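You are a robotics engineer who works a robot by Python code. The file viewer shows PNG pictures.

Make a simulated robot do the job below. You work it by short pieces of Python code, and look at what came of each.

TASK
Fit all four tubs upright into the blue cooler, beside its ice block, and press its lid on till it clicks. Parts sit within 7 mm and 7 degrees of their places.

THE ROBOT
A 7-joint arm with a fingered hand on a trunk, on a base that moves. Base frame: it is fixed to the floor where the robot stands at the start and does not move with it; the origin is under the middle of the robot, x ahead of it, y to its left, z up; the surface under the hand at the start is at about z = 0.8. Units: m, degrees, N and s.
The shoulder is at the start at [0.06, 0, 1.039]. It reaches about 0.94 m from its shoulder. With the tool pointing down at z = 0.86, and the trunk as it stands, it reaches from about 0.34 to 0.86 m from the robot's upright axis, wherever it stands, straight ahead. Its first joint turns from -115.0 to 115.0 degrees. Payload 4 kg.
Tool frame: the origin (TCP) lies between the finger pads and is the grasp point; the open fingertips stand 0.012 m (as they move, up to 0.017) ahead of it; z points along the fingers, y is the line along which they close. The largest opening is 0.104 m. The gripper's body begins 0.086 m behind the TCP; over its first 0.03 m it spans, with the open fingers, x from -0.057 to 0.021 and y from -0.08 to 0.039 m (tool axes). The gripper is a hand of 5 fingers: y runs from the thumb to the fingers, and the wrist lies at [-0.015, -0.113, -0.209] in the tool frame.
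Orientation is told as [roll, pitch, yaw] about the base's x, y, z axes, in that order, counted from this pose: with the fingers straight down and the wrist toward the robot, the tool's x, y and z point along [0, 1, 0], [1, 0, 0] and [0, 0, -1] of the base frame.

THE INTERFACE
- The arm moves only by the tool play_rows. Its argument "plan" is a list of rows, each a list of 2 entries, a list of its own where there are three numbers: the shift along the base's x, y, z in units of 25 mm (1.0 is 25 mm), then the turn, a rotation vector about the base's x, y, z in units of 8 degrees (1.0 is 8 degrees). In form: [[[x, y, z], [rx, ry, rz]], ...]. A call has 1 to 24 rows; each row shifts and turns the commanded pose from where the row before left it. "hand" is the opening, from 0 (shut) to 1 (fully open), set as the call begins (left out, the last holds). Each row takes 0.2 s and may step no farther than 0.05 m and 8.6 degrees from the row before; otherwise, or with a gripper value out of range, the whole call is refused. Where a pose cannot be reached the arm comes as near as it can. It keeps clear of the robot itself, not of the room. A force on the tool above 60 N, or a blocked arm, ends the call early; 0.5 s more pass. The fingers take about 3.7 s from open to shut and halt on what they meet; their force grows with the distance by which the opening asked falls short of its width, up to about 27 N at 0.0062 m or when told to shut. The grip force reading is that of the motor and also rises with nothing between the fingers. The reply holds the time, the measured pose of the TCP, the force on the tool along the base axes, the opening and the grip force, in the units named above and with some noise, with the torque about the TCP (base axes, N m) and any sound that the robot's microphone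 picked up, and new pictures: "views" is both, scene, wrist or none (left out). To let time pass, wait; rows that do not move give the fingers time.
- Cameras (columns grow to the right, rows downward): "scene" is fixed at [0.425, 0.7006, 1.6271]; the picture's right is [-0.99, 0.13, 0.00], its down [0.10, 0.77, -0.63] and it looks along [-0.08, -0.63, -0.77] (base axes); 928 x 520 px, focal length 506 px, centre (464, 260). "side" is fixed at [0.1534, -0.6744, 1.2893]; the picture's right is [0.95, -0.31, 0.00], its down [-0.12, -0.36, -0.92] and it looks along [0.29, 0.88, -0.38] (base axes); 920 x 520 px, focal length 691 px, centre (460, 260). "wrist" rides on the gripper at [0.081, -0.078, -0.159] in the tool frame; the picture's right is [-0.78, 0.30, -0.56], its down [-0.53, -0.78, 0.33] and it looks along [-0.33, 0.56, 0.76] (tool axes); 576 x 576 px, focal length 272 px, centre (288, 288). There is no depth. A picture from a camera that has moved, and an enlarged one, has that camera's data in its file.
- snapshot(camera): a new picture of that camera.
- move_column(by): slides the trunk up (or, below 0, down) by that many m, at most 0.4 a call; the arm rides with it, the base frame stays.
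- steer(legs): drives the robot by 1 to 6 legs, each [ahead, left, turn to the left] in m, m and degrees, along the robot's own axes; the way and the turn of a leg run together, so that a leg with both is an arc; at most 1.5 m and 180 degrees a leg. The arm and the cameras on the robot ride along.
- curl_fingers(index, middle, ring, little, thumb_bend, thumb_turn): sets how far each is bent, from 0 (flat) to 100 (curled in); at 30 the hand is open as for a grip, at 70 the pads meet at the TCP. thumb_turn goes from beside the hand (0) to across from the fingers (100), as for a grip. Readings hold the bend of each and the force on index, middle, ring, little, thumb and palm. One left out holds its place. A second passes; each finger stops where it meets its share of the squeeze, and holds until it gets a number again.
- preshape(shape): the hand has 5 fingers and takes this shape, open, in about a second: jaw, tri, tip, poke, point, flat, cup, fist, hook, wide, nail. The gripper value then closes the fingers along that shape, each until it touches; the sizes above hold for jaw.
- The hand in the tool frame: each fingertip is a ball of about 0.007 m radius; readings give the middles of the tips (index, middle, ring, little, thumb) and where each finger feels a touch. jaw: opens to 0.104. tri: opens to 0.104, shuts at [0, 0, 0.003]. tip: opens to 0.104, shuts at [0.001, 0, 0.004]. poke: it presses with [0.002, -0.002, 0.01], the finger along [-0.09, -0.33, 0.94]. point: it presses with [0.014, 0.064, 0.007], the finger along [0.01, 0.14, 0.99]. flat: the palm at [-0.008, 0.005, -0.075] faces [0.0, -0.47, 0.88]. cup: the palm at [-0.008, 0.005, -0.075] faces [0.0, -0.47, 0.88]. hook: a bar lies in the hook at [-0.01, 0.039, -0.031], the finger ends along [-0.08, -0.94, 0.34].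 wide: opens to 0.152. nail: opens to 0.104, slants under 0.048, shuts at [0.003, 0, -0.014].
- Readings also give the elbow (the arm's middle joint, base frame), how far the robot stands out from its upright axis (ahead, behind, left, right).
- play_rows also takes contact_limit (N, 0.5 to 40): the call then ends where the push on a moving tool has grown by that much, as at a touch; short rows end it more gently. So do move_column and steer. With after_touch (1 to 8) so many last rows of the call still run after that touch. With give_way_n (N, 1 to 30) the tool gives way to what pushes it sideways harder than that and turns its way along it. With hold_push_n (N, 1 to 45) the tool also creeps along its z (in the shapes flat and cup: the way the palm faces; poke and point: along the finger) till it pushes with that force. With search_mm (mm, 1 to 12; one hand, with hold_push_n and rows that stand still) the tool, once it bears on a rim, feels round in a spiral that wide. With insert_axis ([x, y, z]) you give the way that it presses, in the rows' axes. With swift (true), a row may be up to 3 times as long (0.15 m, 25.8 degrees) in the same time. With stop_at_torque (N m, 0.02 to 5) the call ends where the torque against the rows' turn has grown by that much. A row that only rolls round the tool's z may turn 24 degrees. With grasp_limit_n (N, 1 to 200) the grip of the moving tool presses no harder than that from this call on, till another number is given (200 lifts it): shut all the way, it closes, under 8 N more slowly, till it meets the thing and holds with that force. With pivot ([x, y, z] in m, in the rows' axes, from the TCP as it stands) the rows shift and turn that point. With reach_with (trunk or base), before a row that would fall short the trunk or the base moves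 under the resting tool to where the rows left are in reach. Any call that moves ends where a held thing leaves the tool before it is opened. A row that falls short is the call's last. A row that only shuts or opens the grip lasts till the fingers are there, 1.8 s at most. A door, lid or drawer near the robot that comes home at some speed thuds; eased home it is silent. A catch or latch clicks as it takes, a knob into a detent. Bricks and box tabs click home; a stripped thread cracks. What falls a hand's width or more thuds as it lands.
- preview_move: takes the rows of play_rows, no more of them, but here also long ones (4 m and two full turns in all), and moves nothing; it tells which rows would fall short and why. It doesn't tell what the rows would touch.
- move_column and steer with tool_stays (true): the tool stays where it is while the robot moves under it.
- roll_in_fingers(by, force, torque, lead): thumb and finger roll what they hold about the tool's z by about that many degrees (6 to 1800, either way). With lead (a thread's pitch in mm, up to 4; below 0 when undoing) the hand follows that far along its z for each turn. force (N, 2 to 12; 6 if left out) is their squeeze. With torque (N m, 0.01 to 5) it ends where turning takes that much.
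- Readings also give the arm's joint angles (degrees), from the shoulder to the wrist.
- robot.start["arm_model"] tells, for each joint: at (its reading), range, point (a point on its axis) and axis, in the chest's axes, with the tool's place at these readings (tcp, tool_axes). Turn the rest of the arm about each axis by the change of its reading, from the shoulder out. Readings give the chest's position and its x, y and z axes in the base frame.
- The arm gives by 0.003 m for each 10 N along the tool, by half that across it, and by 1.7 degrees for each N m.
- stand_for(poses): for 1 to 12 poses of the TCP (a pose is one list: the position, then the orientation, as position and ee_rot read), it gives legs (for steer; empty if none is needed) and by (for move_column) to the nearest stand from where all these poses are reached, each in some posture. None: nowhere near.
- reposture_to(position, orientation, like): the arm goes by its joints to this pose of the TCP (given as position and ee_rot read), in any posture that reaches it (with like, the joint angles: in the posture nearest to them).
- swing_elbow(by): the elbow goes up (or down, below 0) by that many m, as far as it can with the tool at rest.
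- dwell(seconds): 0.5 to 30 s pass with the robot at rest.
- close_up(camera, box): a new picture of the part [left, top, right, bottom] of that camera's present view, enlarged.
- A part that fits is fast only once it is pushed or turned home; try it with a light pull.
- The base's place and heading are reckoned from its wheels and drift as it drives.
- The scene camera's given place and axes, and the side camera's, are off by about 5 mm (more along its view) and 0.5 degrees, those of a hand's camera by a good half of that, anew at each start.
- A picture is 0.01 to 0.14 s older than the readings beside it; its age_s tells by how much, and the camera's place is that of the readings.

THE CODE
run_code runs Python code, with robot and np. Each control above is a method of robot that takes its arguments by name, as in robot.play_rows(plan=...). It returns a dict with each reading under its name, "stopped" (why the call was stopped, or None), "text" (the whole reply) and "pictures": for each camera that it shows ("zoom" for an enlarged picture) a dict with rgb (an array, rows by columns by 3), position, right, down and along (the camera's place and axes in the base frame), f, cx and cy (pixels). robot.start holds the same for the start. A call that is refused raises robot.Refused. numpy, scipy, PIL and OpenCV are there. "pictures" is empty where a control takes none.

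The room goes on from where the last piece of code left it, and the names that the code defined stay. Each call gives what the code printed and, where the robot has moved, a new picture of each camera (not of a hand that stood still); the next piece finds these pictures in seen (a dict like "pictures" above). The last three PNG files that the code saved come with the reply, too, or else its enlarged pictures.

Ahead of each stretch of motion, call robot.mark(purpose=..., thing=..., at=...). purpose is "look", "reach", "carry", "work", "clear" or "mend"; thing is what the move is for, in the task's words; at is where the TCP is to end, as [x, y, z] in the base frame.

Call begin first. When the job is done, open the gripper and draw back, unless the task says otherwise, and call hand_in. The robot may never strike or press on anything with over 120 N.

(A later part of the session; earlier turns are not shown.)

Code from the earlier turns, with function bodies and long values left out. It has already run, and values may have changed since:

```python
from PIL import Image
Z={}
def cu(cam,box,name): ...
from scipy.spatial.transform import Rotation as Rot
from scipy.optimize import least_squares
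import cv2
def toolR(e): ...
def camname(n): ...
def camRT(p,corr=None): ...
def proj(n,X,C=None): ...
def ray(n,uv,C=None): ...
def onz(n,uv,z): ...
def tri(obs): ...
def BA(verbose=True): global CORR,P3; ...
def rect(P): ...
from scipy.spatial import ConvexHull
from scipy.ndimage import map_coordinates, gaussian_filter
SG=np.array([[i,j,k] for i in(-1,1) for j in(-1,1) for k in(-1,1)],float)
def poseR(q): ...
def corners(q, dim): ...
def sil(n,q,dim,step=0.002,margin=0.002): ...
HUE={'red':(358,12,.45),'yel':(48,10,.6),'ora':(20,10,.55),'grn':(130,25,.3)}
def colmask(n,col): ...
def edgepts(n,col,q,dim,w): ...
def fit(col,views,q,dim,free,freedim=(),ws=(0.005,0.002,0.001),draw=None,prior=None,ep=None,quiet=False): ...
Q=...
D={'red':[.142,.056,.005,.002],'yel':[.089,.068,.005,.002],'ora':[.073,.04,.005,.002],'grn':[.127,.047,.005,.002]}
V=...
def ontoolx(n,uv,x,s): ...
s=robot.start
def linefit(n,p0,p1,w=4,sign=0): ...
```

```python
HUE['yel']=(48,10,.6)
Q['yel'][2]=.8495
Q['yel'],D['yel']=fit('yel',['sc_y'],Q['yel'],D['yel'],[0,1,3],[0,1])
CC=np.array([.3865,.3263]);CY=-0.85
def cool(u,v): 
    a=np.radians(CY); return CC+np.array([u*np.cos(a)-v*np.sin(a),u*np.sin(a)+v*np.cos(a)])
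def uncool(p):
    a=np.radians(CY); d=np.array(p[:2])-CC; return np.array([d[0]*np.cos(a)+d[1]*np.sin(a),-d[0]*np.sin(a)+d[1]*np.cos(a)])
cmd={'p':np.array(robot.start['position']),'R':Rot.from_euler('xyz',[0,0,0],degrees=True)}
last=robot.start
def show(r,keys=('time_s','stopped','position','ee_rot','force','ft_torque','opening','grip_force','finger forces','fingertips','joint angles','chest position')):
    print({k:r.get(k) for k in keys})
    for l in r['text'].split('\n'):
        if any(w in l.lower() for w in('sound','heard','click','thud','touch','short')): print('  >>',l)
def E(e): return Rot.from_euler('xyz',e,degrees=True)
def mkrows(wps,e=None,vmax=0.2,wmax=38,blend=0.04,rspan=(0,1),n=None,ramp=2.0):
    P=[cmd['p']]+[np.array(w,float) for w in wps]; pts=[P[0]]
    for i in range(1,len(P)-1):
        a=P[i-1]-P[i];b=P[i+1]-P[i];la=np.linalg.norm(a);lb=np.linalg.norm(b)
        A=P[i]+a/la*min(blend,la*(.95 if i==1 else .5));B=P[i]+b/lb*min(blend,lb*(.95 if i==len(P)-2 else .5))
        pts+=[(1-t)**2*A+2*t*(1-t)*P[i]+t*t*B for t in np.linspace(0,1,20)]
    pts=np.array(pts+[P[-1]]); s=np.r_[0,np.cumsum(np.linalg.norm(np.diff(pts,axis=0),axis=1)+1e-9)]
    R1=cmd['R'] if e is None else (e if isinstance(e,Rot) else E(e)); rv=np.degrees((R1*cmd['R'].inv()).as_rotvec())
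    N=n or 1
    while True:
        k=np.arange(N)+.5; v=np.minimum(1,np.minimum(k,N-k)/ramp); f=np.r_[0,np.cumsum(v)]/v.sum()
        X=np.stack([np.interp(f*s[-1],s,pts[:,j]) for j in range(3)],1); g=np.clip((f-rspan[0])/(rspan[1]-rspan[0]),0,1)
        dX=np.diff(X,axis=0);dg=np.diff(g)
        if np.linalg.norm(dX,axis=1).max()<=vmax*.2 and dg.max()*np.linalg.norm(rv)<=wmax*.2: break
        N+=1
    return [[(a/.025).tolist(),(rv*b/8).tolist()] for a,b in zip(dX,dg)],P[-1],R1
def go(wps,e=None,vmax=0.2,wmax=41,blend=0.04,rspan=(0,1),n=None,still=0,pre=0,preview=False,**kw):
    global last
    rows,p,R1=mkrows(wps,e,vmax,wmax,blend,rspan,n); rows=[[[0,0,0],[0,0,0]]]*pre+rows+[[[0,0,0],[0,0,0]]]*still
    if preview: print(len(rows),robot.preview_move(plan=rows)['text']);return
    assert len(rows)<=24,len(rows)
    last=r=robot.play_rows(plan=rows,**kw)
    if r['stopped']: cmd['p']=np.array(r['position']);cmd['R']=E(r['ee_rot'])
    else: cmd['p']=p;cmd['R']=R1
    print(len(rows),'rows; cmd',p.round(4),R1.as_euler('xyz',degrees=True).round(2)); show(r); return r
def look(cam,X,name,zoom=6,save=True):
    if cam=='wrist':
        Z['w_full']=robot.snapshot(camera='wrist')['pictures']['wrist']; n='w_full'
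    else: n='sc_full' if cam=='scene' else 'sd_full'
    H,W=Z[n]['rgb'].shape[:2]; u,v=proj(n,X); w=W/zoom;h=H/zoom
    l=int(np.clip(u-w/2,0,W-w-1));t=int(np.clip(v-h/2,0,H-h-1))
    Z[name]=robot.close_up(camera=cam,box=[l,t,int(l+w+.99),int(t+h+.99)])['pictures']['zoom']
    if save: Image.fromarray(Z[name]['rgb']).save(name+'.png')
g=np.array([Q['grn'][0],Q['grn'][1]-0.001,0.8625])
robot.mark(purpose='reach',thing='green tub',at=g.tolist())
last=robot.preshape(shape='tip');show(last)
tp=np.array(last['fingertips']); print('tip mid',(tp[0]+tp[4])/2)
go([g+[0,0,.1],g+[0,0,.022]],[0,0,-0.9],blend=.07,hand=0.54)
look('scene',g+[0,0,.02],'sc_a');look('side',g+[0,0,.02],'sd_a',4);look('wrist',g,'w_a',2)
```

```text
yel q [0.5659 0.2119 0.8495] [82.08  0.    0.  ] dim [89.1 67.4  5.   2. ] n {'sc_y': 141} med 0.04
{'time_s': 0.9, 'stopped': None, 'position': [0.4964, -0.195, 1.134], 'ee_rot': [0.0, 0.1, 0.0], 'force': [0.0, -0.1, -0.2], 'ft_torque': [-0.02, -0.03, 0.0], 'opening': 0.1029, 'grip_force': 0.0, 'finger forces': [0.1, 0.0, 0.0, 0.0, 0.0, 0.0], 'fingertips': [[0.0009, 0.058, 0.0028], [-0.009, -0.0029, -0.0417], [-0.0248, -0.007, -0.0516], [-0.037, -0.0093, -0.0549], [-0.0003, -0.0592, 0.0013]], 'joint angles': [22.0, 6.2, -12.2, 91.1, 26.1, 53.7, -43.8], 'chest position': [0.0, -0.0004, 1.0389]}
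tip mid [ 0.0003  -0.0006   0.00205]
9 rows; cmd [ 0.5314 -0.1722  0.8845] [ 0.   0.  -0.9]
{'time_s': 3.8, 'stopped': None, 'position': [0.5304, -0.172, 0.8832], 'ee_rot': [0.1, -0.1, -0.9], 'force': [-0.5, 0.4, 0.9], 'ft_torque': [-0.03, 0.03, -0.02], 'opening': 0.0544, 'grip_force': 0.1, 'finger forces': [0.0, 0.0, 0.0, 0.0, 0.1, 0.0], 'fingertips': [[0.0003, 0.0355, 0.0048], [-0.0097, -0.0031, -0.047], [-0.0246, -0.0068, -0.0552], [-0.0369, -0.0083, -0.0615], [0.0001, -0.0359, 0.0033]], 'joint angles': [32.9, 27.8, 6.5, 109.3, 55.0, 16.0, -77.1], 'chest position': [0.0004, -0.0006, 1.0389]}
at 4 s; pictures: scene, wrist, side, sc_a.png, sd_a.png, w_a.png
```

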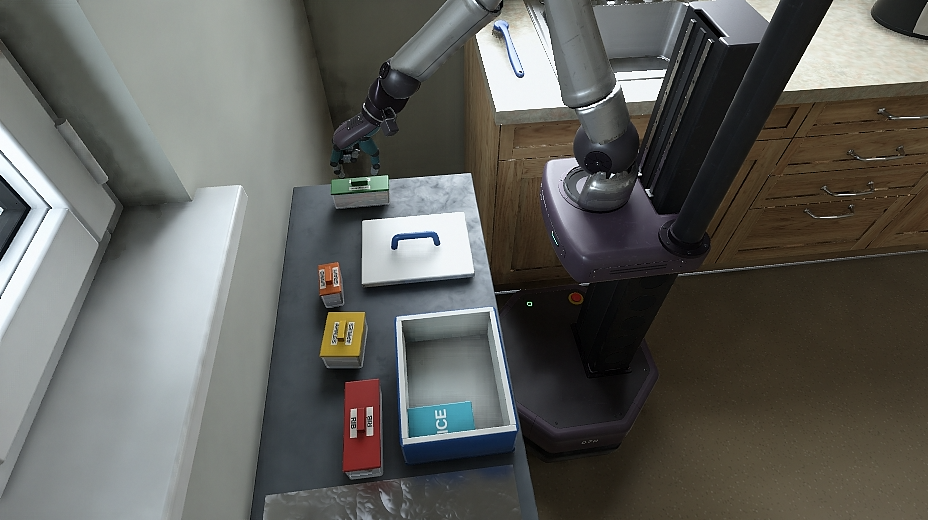

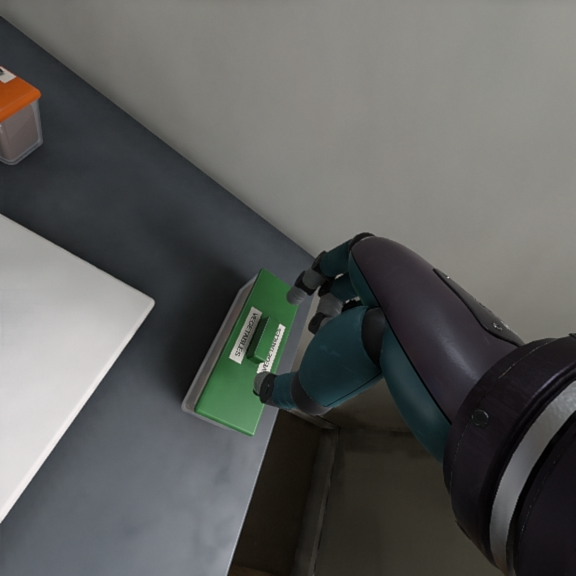

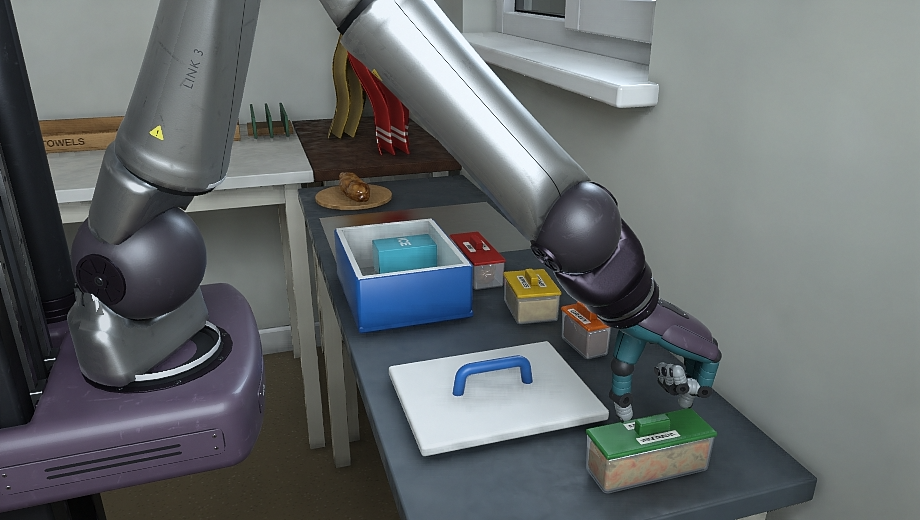

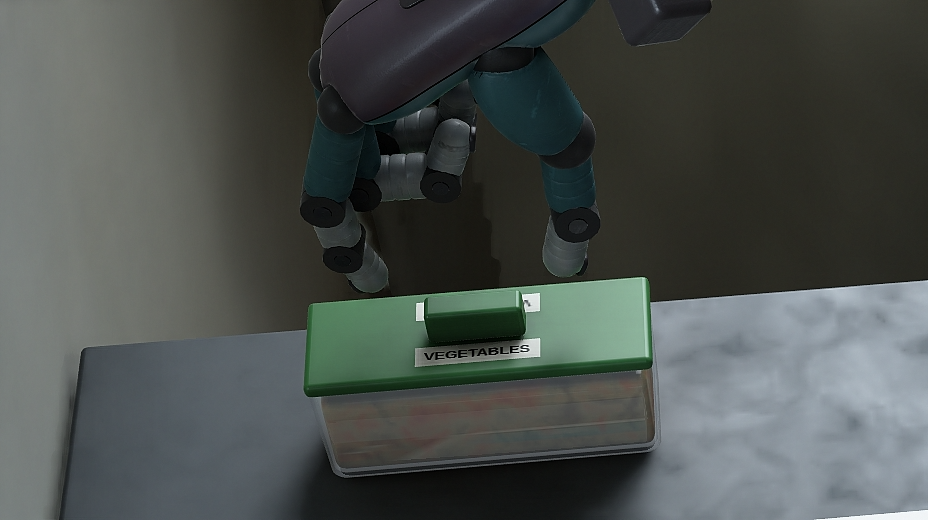

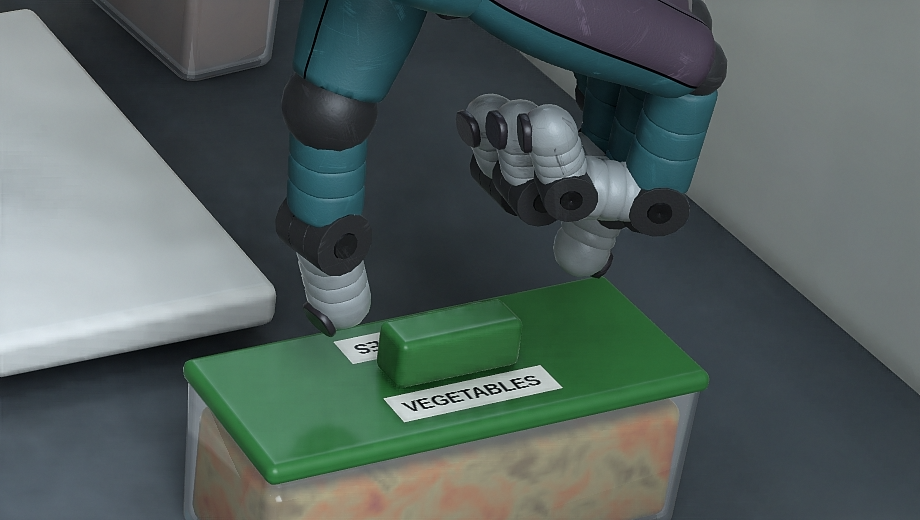

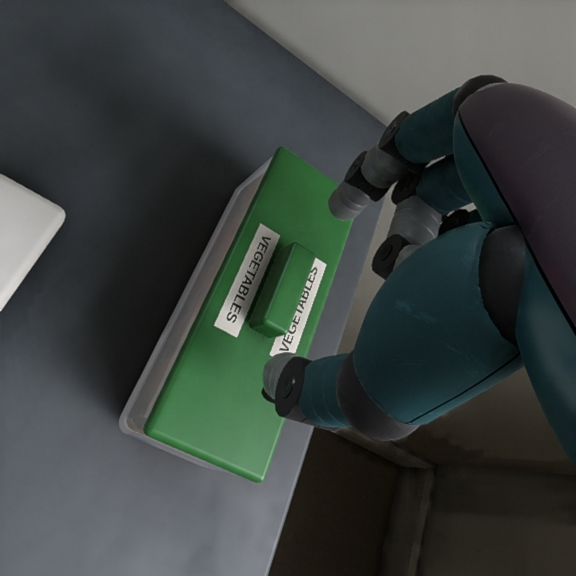

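```python
def tipsof(r): return np.array(r['position'])+np.array(r['fingertips'])@toolR(r['ee_rot']).T
T=tipsof(last); print(T[[0,4]].round(4))
print('index',tri([('sc_a',(369,273)),('sd_a',(582,249))]),'thumb',tri([('sc_a',(564,255)),('sd_a',(339,298))]))
print(proj('w_a',T[[0,4]]).round(1))
for k in ['gA3','gB1','gB2','gB3']: print(k,proj('w_a',P3[k]).round(1))
print(Z['w_a']['position'], np.array(last['position'])+toolR(last['ee_rot'])@[.081,-.078,-.159])
r=robot.snapshot(camera='side'); print(r.keys(), r['text'])
fit('grn',['w_a'],Q['grn'],D['grn'],[0,1,2,3]);
```

```text
[[ 0.5659 -0.1722  0.8785]
 [ 0.4945 -0.1713  0.8798]]
index (array([ 0.56635244, -0.17368365,  0.87990631]), [np.float64(3.0798154681186614e-05), np.float64(3.079815468079127e-05)]) thumb (array([ 0.49538492, -0.17330975,  0.88042199]), [np.float64(0.00012531473205249408), np.float64(0.000125314732052619)])
[[337.1 205.6]
 [275.4 380.2]]
gA3 [323.2 266.4]
gB1 [210.3 327.5]
gB2 [232.7 339.1]
gB3 [257.5 225.2]
[ 0.4538 -0.0905  1.043 ] [ 0.45339995 -0.09005806  1.04220475]
dict_keys(['stopped', 'text', 'taken', 'pictures']) taken
grn q [ 0.5323 -0.172   0.8503] [-0.95  0.    0.  ] dim [128.1  48.2   5.    2. ] n {'w_a': 137} med 0.05
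at 4 s; pictures: none, as the robot has not moved
```

```python
go([cmd['p']+[.0005,.002,-.021]],vmax=.05,hand=0.44)
ST=[[0,0,0],[0,0,0]]
last=robot.play_rows(plan=[ST],hand=0.0,grasp_limit_n=16);show(last);print(last['text'])
look('scene',g+[0,0,.01],'sc_a');look('side',g+[0,0,.0],'sd_a',4);look('wrist',g,'w_a',2)
fit('grn',['sc_a','sd_a'],Q['grn'],D['grn'],range(6));
```

```text
4 rows; cmd [ 0.5319 -0.1702  0.8635] [ 0.   0.  -0.9]
{'time_s': 5.1, 'stopped': None, 'position': [0.53, -0.1693, 0.8636], 'ee_rot': [0.1, 0.0, -0.9], 'force': [0.5, -0.3, 0.4], 'ft_torque': [-0.05, 0.0, 0.02], 'opening': 0.0455, 'grip_force': 0.0, 'finger forces': [0.0, 0.0, 0.1, 0.0, 0.0, 0.0], 'fingertips': [[-0.0005, 0.0303, 0.0035], [-0.0097, -0.0031, -0.047], [-0.0246, -0.0068, -0.0552], [-0.0356, -0.0075, -0.0607], [-0.0001, -0.0309, 0.0031]], 'joint angles': [36.7, 30.6, 11.5, 109.9, 58.6, 12.3, -82.5], 'chest position': [0.0004, -0.0007, 1.0389]}
{'time_s': 6.8, 'stopped': None, 'position': [0.53, -0.1694, 0.8635], 'ee_rot': [0.1, 0.0, -0.9], 'force': [-1.0, -0.5, -0.2], 'ft_torque': [-0.02, 0.03, 0.04], 'opening': 0.0296, 'grip_force': 15.6, 'finger forces': [15.1, 0.0, 0.0, 0.1, 15.4, 0.1], 'fingertips': [[0.0009, 0.021, 0.0036], [-0.0087, -0.0041, -0.0544], [-0.0247, -0.0069, -0.0609], [-0.0362, -0.0072, -0.0665], [-0.0002, -0.024, 0.0034]], 'joint angles': [36.8, 30.7, 11.6, 109.9, 58.7, 12.3, -82.5], 'chest position': [0.0005, -0.0007, 1.0389]}
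  >> touch: [[0.0017, 0.0173, 0.0041], -, -, -, [0.0001, -0.0186, 0.0031]]
time_s: 6.8
position: [0.53, -0.1694, 0.8635]
ee_rot: [0.1, 0.0, -0.9]
force: [-1.0, -0.5, -0.2]
mean force: [0.15, 0.01, -0.01]
ft_torque: [-0.02, 0.03, 0.04]
opening: 0.0296
grip_force: 15.6
shape: tip
bend: [59.0, 98.0, 99.0, 100.0, 58.0, 100.0]
finger forces: [15.1, 0.0, 0.0, 0.1, 15.4, 0.1]
fingertips: [[0.0009, 0.021, 0.0036], [-0.0087, -0.0041, -0.0544], [-0.0247, -0.0069, -0.0609], [-0.0362, -0.0072, -0.0665], [-0.0002, -0.024, 0.0034]]
touch: [[0.0017, 0.0173, 0.0041], -, -, -, [0.0001, -0.0186, 0.0031]]
joint angles: [36.8, 30.7, 11.6, 109.9, 58.7, 12.3, -82.5]
elbow: [0.2062, -0.1064, 1.3421]
joints allow a turn about the tool's z of: [220.0, -180.0]
trunk travel left (down, up): [-0.619, 0.371]
robot x, y, heading: [0.0021, -0.0003, 0.3]
stands out: [0.578, 0.276, 0.276, 0.276]
chest position: [0.0005, -0.0007, 1.0389]
chest axes: [[1.0, 0.0, -0.0013], [0.0, 1.0, 0.0001], [0.0013, -0.0001, 1.0]]
grn q [ 0.5304 -0.1708  0.8494] [-0.56  0.08 -0.01] dim [128.1  48.2   5.    2. ] n {'sc_a': 116, 'sd_a': 137} med 0.05
at 7 s; pictures: scene, wrist, side, sc_a.png, sd_a.png, w_a.png
```

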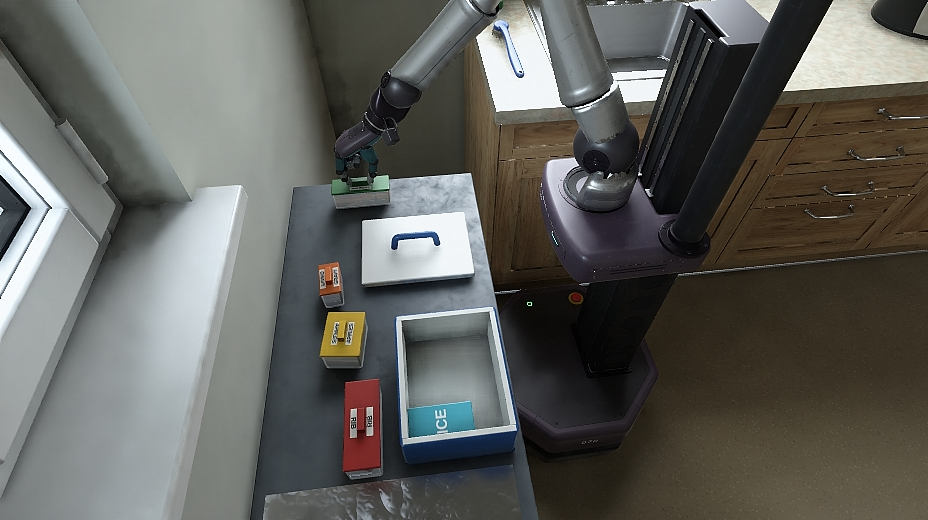

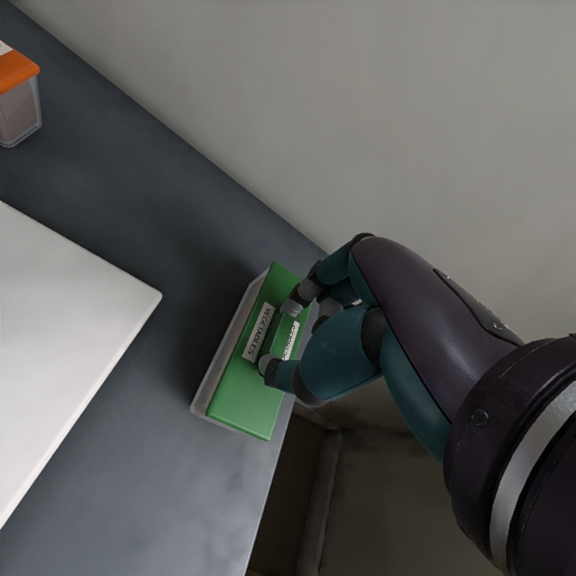

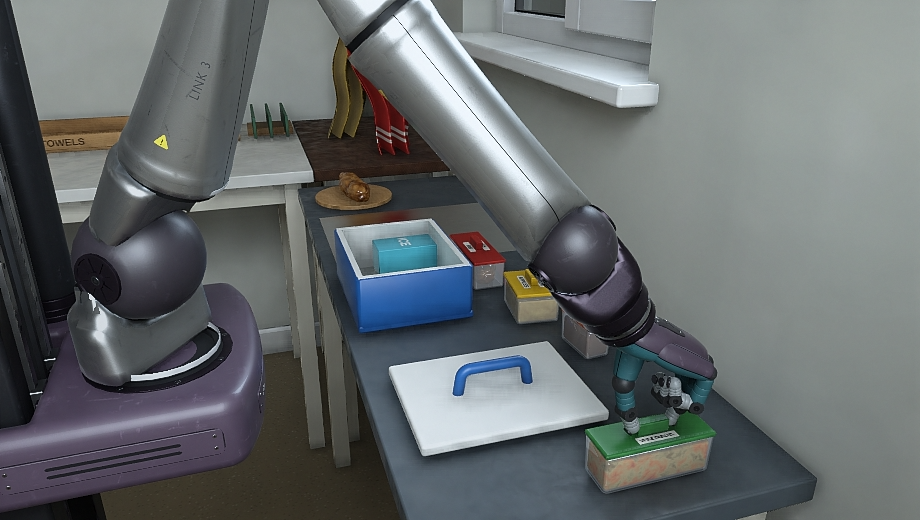

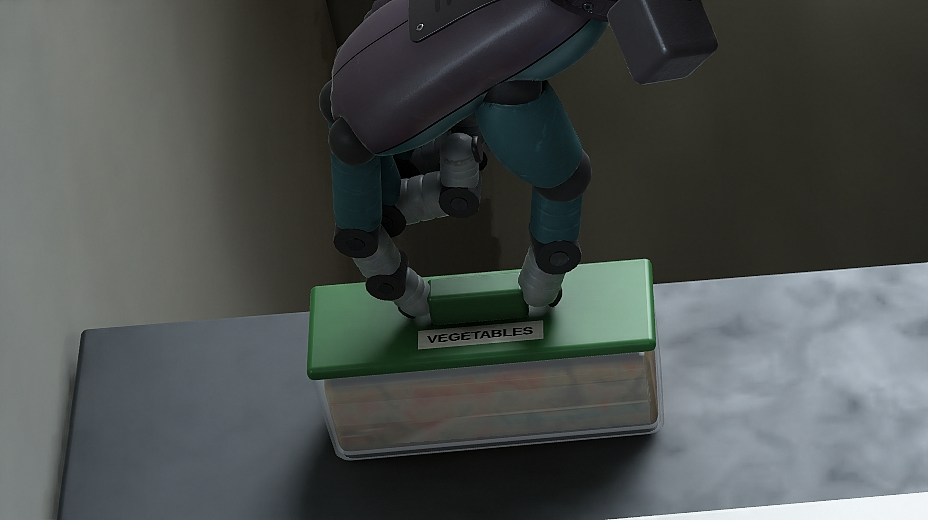

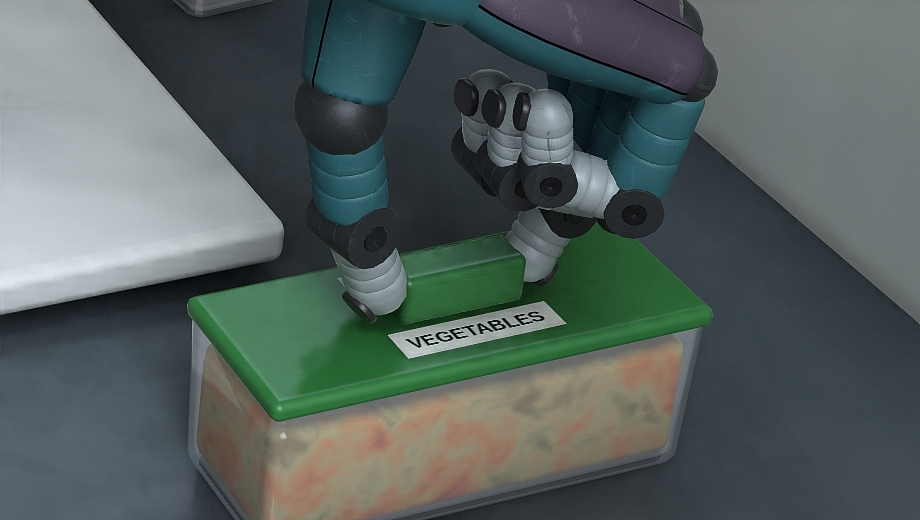

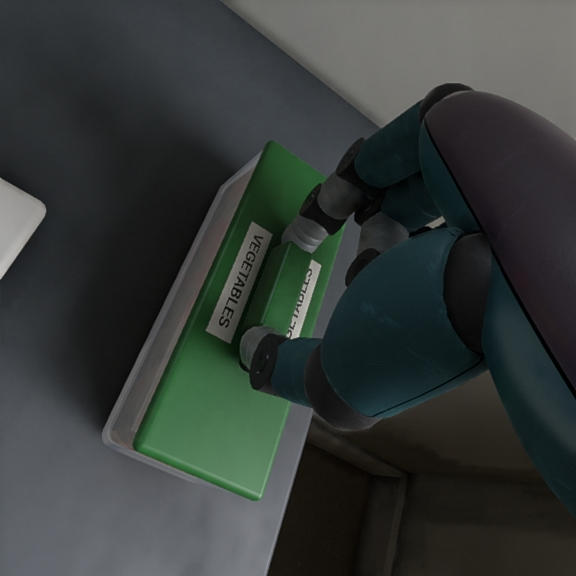

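```python
fit('grn',['w_a'],Q['grn'],D['grn'],range(6));
TG={'grn':cool(-.0502,.0349),'red':cool(.046,-.0273),'yel':cool(-.0292,-.0648),'ora':cool(-.004,.0076)}
t=TG['grn'];print(TG)
robot.mark(purpose='carry',thing='green tub',at=[t[0],t[1],0.8785])
p=cmd['p'].copy()
W=[[p[0],p[1],.965],[t[0],t[1],.995],[t[0],t[1],.960]]
go(W,[0,0,88.8],rspan=(.06,.92),blend=.07,preview=True)
```

```text
grn q [ 0.531  -0.1714  0.8493] [-0.56 -0.24 -0.4 ] dim [128.1  48.2   5.    2. ] n {'w_a': 134} med 0.04
{'grn': array([0.33682326, 0.36194086]), 'red': array([0.43208995, 0.29832061]), 'yel': array([0.35634192, 0.26194031]), 'ora': array([0.38261318, 0.3339585 ])}
19 every row is in reach
fingertips at the last pose, as now bent (base frame): [[0.335, 0.383, 0.957], [0.344, 0.358, 1.015], [0.36, 0.355, 1.022], [0.371, 0.354, 1.028], [0.335, 0.338, 0.958]]
at 7 s; pictures: scene, wrist, side
```

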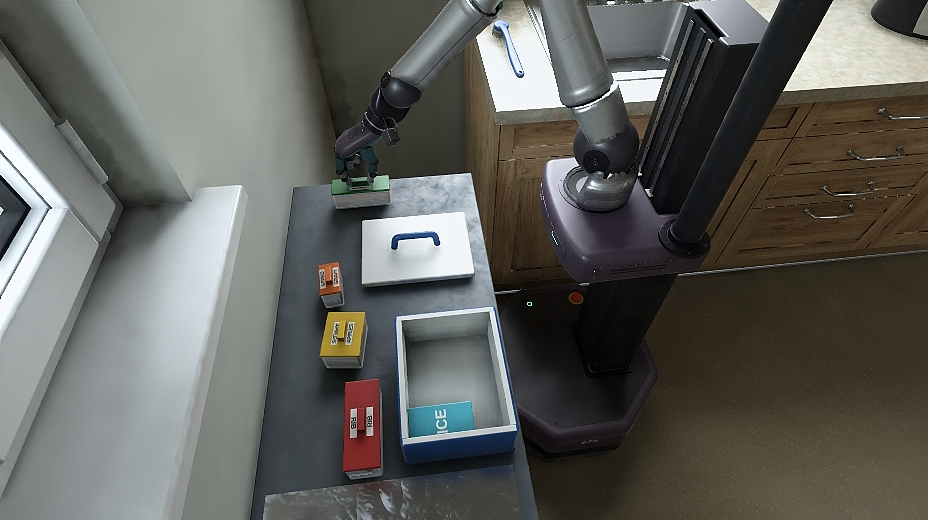

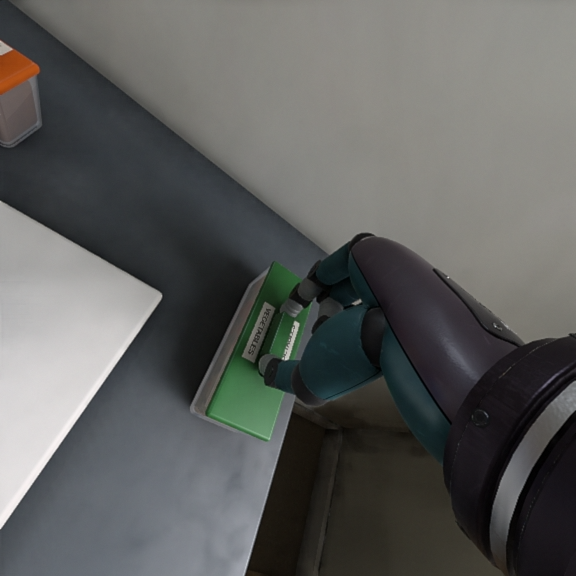

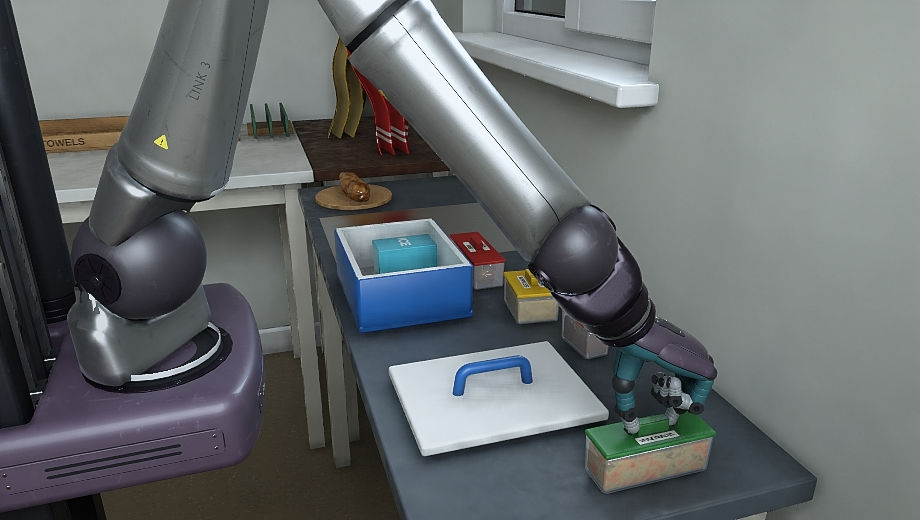

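```python
go(W,[0,0,88.8],rspan=(.06,.92),blend=.07,n=22)
def held(k,yaw,draw=True):
    X=np.array(last['position'])-[0,0,.014]
    look('scene',X-[0,0,.015],'sc_a',5,False);look('side',X-[0,0,.02],'sd_a',6,False);look('wrist',X,'w_a',2,False)
    q,_=fit(k,['sc_a','sd_a'],list(X)+[yaw,0,0],D[k],range(4),ws=(.008,.005),quiet=True)
    q,_=fit(k,['sc_a','sd_a'],q,D[k],range(6),ws=(.004,.002,.001),draw='held.png' if draw else None)
    print('uv mm',(uncool(q)*1000).round(1),'target',(uncool(TG[k])*1000).round(1))
    fit(k,['w_a'],q,D[k],range(6),draw='heldw.png' if draw else None)
    return q
q=held('grn',89.1)
```

```text
22 rows; cmd [0.3368 0.3619 0.96  ] [ 0.   0.  88.8]
{'time_s': 8.7, 'stopped': 'stopped in row 7: the held thing left the tool; the commanded pose is now the measured one', 'position': [0.4921, -0.0602, 0.9714], 'ee_rot': [-0.3, 0.1, 23.0], 'force': [0.9, 0.0, -1.1], 'ft_torque': [0.01, 0.02, -0.02], 'opening': 0.0057, 'grip_force': 0.0, 'finger forces': [0.0, 0.0, 0.1, 0.1, 0.0, 0.0], 'fingertips': [[0.0016, 0.0101, 0.0038], [-0.0084, -0.0043, -0.0465], [-0.025, -0.0075, -0.0557], [-0.0353, -0.0082, -0.0625], [-0.0002, -0.0107, 0.0028]], 'joint angles': [25.2, 10.9, 6.1, 114.2, 43.6, 33.8, -74.9], 'chest position': [0.0001, -0.0002, 1.0389]}
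  >> heard: thud
Traceback (most recent call last):
  File "code19", line 11, in <module>
    q=held('grn',89.1)
  File "code19", line 7, in held
    q,_=fit(k,['sc_a','sd_a'],q,D[k],range(6),ws=(.004,.002,.001),draw='held.png' if draw else None)
        ~~~^^^^^^^^^^^^^^^^^^^^^^^^^^^^^^^^^^^^^^^^^^^^^^^^^^^^^^^^^^^^^^^^^^^^^^^^^^^^^^^^^^^^^^^^^
  File "code12", line 56, in fit
    o=least_squares(res,np.r_[q[free],dim[freedim]],loss='cauchy',f_scale=max(0.2,w*200),x_scale=sc)
  File "code12", line 54, in res
    return np.concatenate(r)
           ~~~~~~~~~~~~~~^^^
ValueError: need at least one array to concatenate
at 9 s; pictures: scene, wrist, side, 071_zoom.png, 072_zoom.png, 074_zoom.png
```

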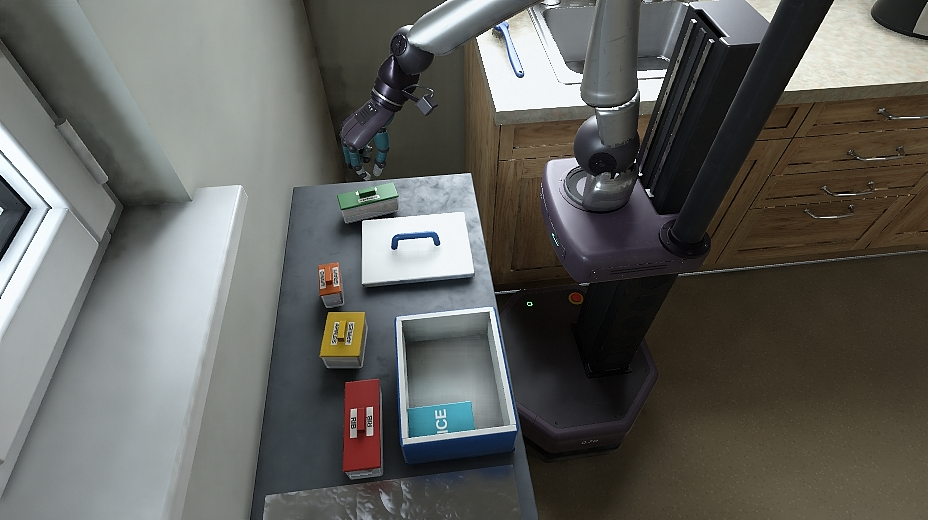

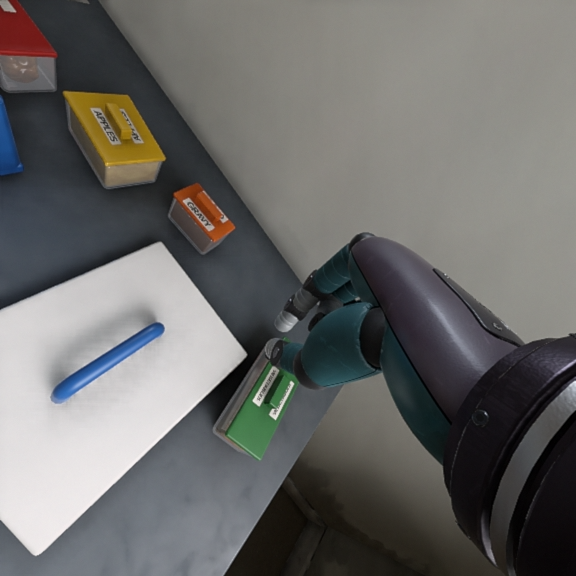

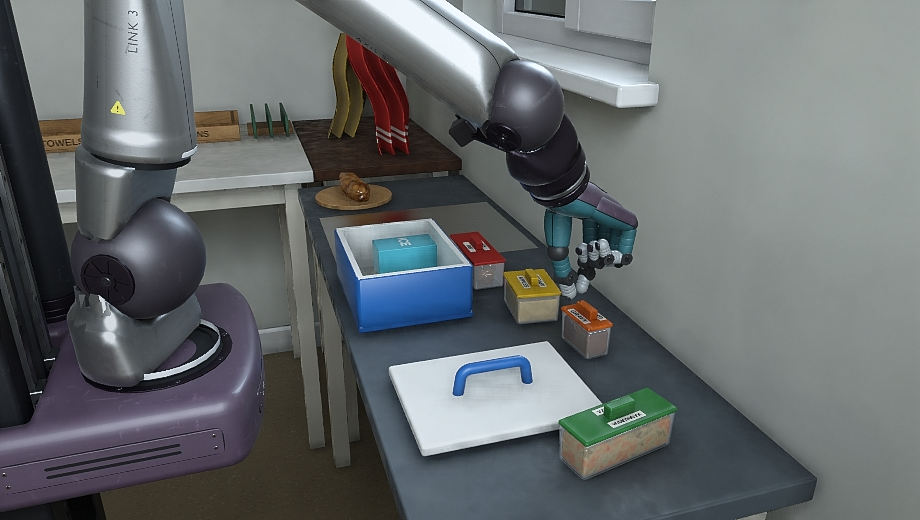

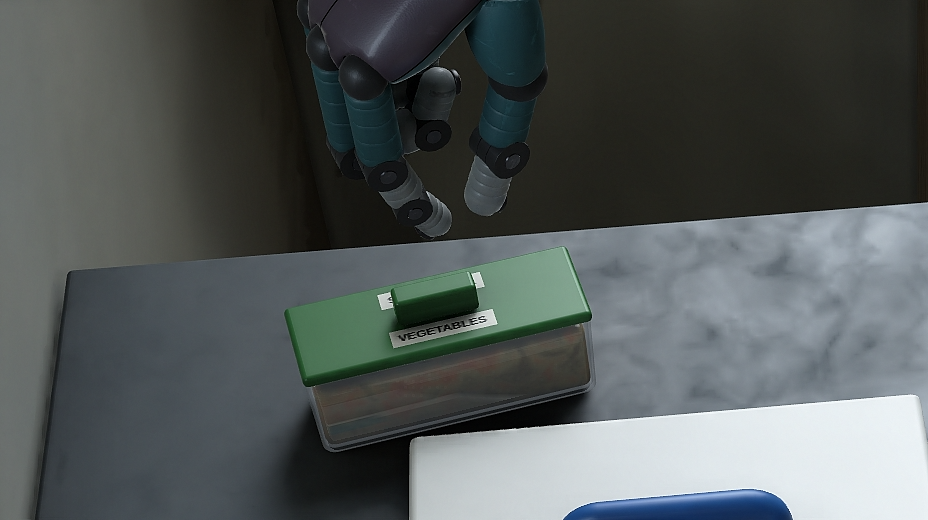

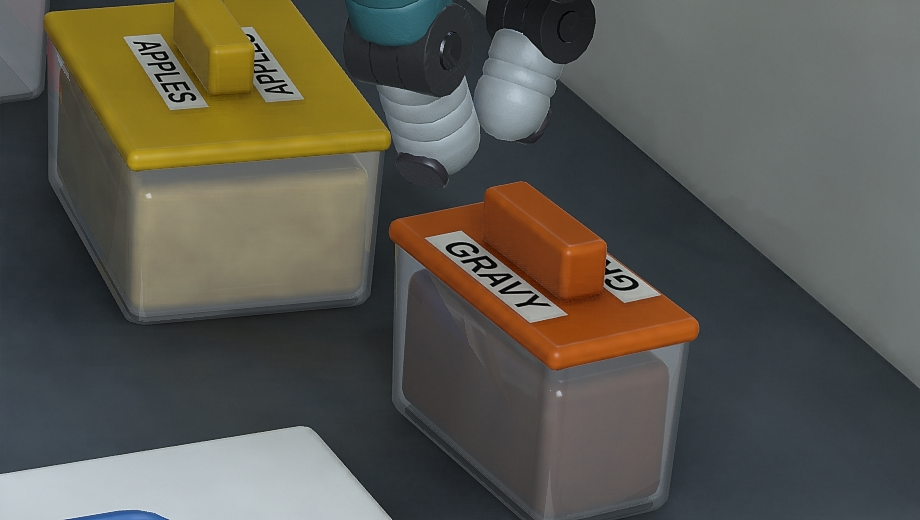

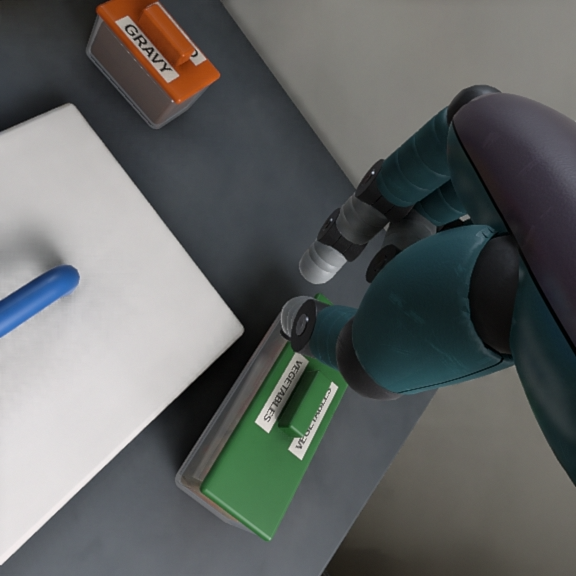

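```python
print(last['text'])
for nm,n,uv,x in [('iPIP','sc_a',(388,176),.013),('iDIP','sc_a',(416,213),.010),('tIP','sc_a',(512,161),.009),('tIP','sd_a',(450,47),-.009),('iDIP','sd_a',(573,19),-.005)]:
    print(nm,n,ontoolx(n,uv,x,last).round(4))
P=[onz('sc_a',u,.848) for u in [(283,310),(567,246),(594,320),(303,387)]];print(rect(P))
X=np.mean(P,0)
look('scene',X,'sc_a',6,False);look('side',X-[0,0,.015],'sd_a',5)
Q['grn'],_=fit('grn',['sc_a','sd_a'],[X[0],X[1],.8495,rect(P)[4]%180,0,0],D['grn'],range(6))
# knob size from the side picture
def local(n,uv,q,axis,val):
    c,d=ray(n,uv);Rq=poseR(q);c=Rq.T@(c-q[:3]);d=Rq.T@d
    return ((c+d*(val-c[axis])/d[axis])*1000).round(1)
q0=np.array([.5314,-.1712,.8495,-.9,0,0])
print('knob base',local('sd_green',(470,172),q0,2,0),'far top edge',local('sd_green',(445,85),q0,1,.005),'left',local('sd_green',(367,130),q0,1,.005),'right',local('sd_green',(552,125),q0,1,-.005))
print('body bottom',local('sd_green',(490,425),q0,2,-.049),local('sc_green',(440,339),q0,2,-.049))
```

```text
time_s: 8.7
position: [0.4921, -0.0602, 0.9714]
ee_rot: [-0.3, 0.1, 23.0]
force: [0.9, 0.0, -1.1]
ft_torque: [0.01, 0.02, -0.02]
opening: 0.0057
grip_force: 0.0
shape: tip
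bend: [67.0, 93.0, 95.0, 96.0, 68.0, 100.0]
finger forces: [0.0, 0.0, 0.1, 0.1, 0.0, 0.0]
fingertips: [[0.0016, 0.0101, 0.0038], [-0.0084, -0.0043, -0.0465], [-0.025, -0.0075, -0.0557], [-0.0353, -0.0082, -0.0625], [-0.0002, -0.0107, 0.0028]]
joint angles: [25.2, 10.9, 6.1, 114.2, 43.6, 33.8, -74.9]
elbow: [0.1214, -0.0265, 1.3839]
joints allow a turn about the tool's z of: [20.0, -170.0]
trunk travel left (down, up): [-0.619, 0.371]
robot x, y, heading: [0.0021, -0.0003, 0.3]
stands out: [0.541, 0.276, 0.276, 0.276]
chest position: [0.0001, -0.0002, 1.0389]
chest axes: [[1.0, 0.0, -0.0009], [0.0, 1.0, -0.0004], [0.0009, 0.0004, 1.0]]
heard: thud
stopped in row 7: the held thing left the tool; the commanded pose is now the measured one
iPIP sc_a [ 0.013   0.0277 -0.037 ]
iDIP sc_a [ 0.01    0.0191 -0.0128]
tIP sc_a [ 0.009  -0.0219 -0.0194]
tIP sd_a [-0.009  -0.0193 -0.0187]
iDIP sd_a [-0.005   0.0209 -0.0112]
('c', array([ 0.5149, -0.1329]), 'a', np.float64(128.2), np.float64(-169.0), 'b', np.float64(50.2), np.float64(100.6))
grn q [ 0.515  -0.1338  0.8494] [11.22  0.28  0.03] dim [128.1  48.2   5.    2. ] n {'sc_a': 131, 'sd_a': 164} med 0.05
knob base [ 0.7 -4.2  0. ] far top edge [-1.   5.  14.8] left [-17.8   5.    7.7] right [17.8 -5.   8. ]
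body bottom [  0.7 -21.1 -49. ] [ -0.6  21.5 -49. ]
at 9 s; pictures: sd_a.png
```

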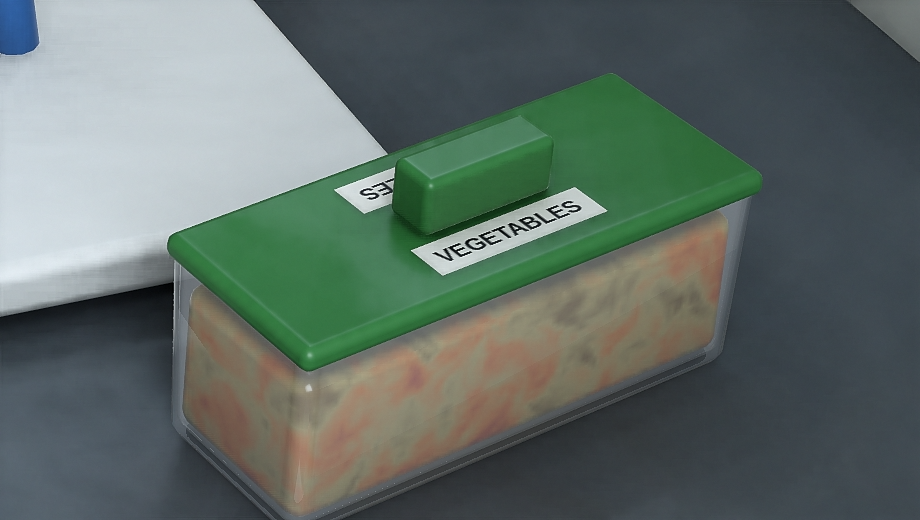

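```python
yaw=Q['grn'][3]+90
g=np.array([Q['grn'][0],Q['grn'][1],0.8605])+[-.0005,.001,0]+toolR([0,0,yaw])@[.001,0,0]
go([g+[0,0,.06],g+[0,0,.018]],[0,0,yaw],blend=.04,rspan=(0,.95),preview=True)
rows,_,_=mkrows([g+[0,0,.06],g+[0,0,.018]],[0,0,yaw],blend=.04,rspan=(0,.95))
if 'every row is in reach' in robot.preview_move(plan=rows)['text']:
    robot.mark(purpose='mend',thing='green tub',at=g.tolist())
    last=robot.preshape(shape='tri');show(last)
    go([g+[0,0,.06],g+[0,0,.018]],[0,0,yaw],blend=.04,rspan=(0,.95),hand=0.26)
    look('scene',g+[0,0,.02],'sc_a');look('side',g+[0,0,.02],'sd_a',4);look('wrist',g,'w_a',2)
```

```text
13 every row is in reach
fingertips at the last pose, as now bent (base frame): [[0.51, -0.125, 0.875], [0.523, -0.137, 0.926], [0.539, -0.137, 0.935], [0.55, -0.137, 0.941], [0.515, -0.146, 0.876]]
{'time_s': 9.6, 'stopped': None, 'position': [0.4922, -0.0601, 0.9715], 'ee_rot': [-0.2, 0.1, 23.0], 'force': [0.8, 0.7, 0.4], 'ft_torque': [0.03, -0.01, -0.04], 'opening': 0.0964, 'grip_force': 0.0, 'finger forces': [0.0, 0.0, 0.0, 0.1, 0.0, 0.1], 'fingertips': [[0.008, 0.0546, 0.0046], [-0.0087, 0.0563, 0.0045], [-0.025, -0.0075, -0.0557], [-0.0359, -0.0088, -0.06], [0.0001, -0.0561, 0.0021]], 'joint angles': [25.3, 11.0, 6.1, 114.1, 43.6, 34.0, -74.9], 'chest position': [0.0001, -0.0003, 1.0389]}
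13 rows; cmd [ 0.5135 -0.133   0.8785] [  0.     0.   101.22]
{'time_s': 12.7, 'stopped': None, 'position': [0.5132, -0.1343, 0.8796], 'ee_rot': [0.0, 0.0, 101.2], 'force': [1.2, 0.4, 0.4], 'ft_torque': [0.0, 0.02, 0.0], 'opening': 0.0269, 'grip_force': 0.0, 'finger forces': [0.0, 0.0, 0.1, 0.0, 0.0, 0.0], 'fingertips': [[0.0084, 0.0196, 0.0041], [-0.009, 0.02, 0.0033], [-0.0246, -0.0075, -0.0556], [-0.037, -0.008, -0.0615], [0.0001, -0.0208, 0.0031]], 'joint angles': [34.4, 46.9, 12.7, 77.1, 20.7, 80.0, -132.9], 'chest position': [0.0014, -0.0008, 1.0401]}
at 13 s; pictures: scene, wrist, side, sc_a.png, sd_a.png, w_a.png
```

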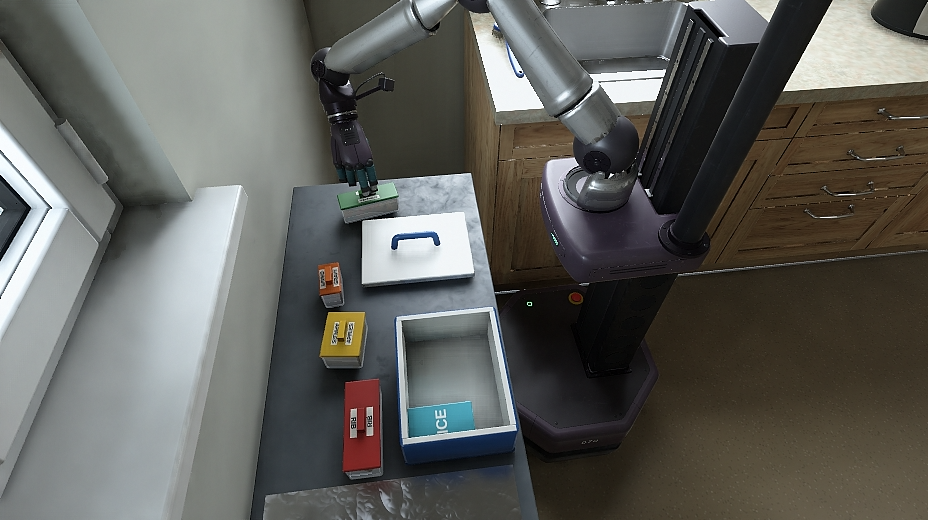

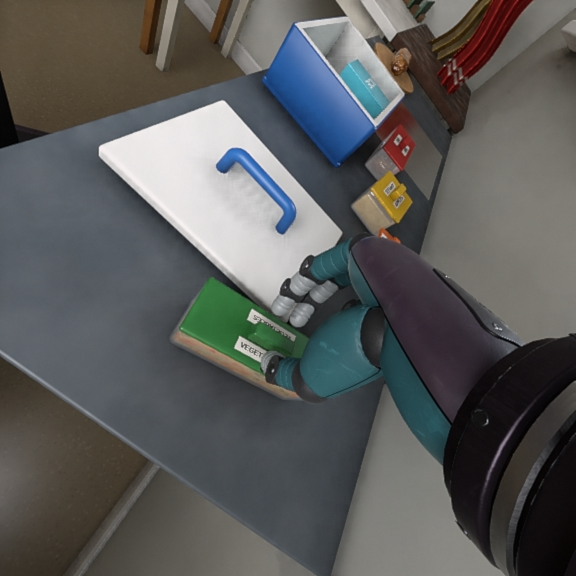

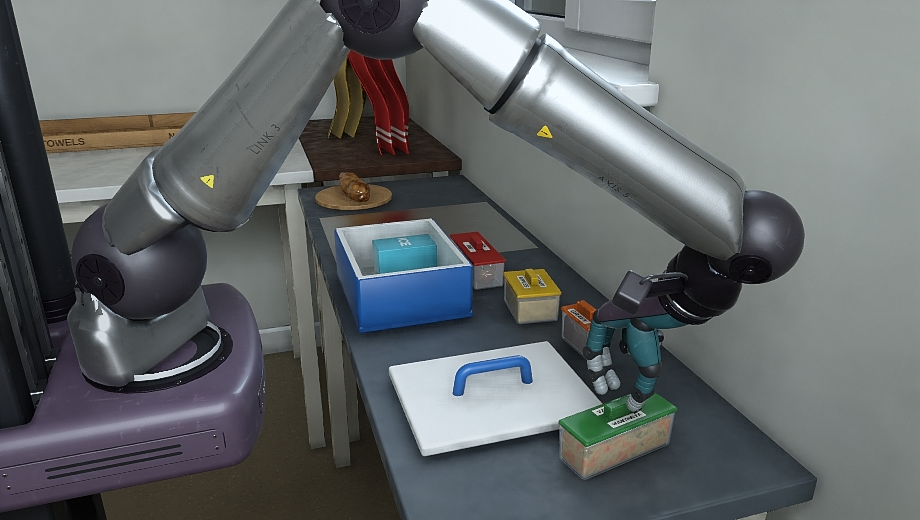

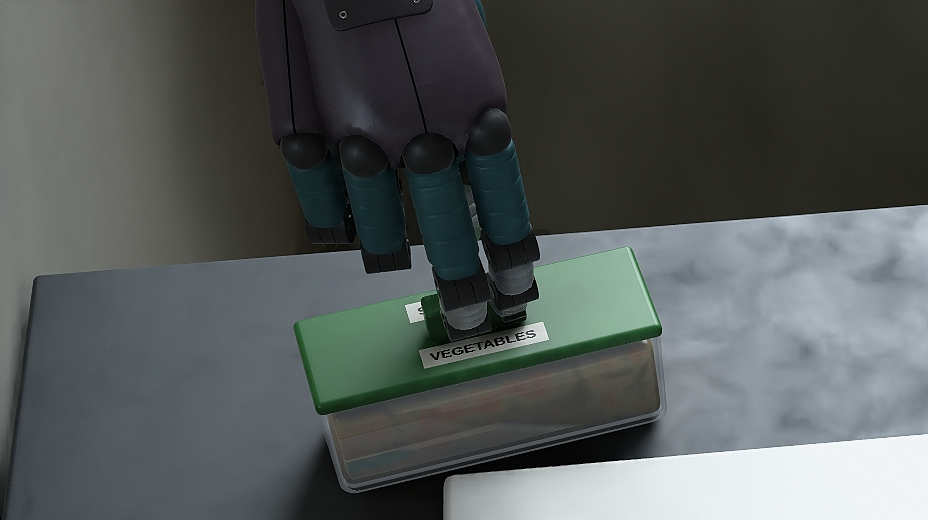

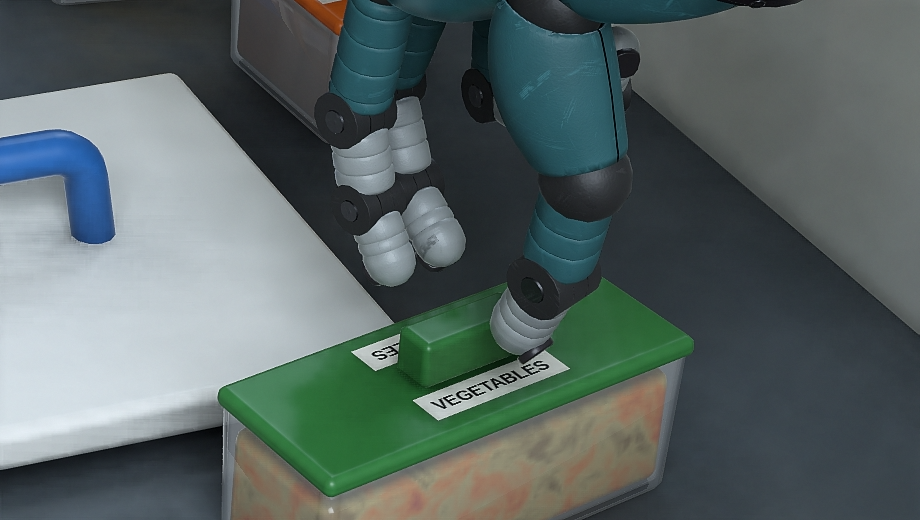

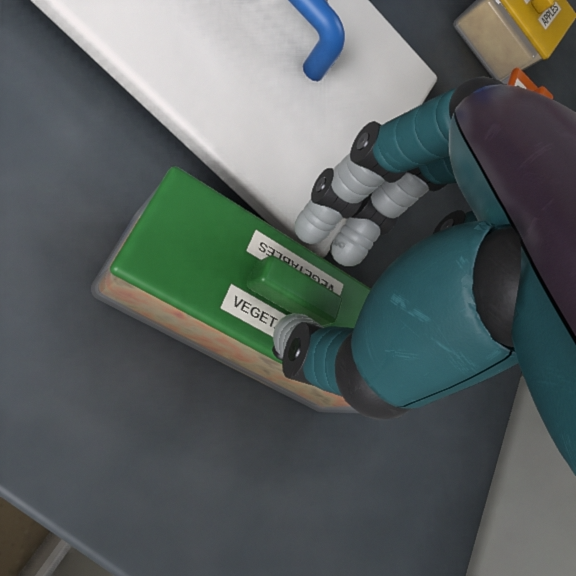

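```python
T=tipsof(last); print(T[[0,1,4]].round(4)); print(proj('sd_a',T[[0,1,4]]).round(1),proj('w_a',T[[0,1,4]]).round(1))
print(tri([('w_a',(311,229)),('sd_a',(390,261))]),tri([('w_a',(348,250)),('sd_a',(440,242))]),tri([('w_a',(295,337)),('sd_a',(520,326))]))
qq,_=fit('grn',['w_a'],Q['grn'],D['grn'],range(4))
print(((T[[0,1,4]]-Q['grn'][:3])@poseR(Q['grn'])*1000).round(1))
```

```text
[[ 0.5012 -0.1167  0.8755]
 [ 0.5181 -0.1129  0.8763]
 [ 0.5171 -0.1547  0.8765]]
[[390.2 255.7]
 [439.  235. ]
 [518.2 318.7]] [[306.9 226.7]
 [343.9 248.3]
 [289.7 335.9]]
(array([ 0.50433109, -0.11246233,  0.8703875 ]), [np.float64(0.0003714316664733691), np.float64(0.0003714316664732772)]) (array([ 0.52252795, -0.10742654,  0.86974908]), [np.float64(0.00021293357690280735), np.float64(0.00021293357690294198)]) (array([ 0.52086563, -0.15118444,  0.87114815]), [np.float64(0.0003590048664887264), np.float64(0.0003590048664886378)])
grn q [ 0.5172 -0.131   0.8505] [11.11  0.28  0.03] dim [128.1  48.2   5.    2. ] n {'w_a': 107} med 0.04
[[-10.2  19.6  26. ]
 [  7.2  20.   26.8]
 [ -2.  -20.8  27.2]]
at 13 s; pictures: none, as the robot has not moved
```

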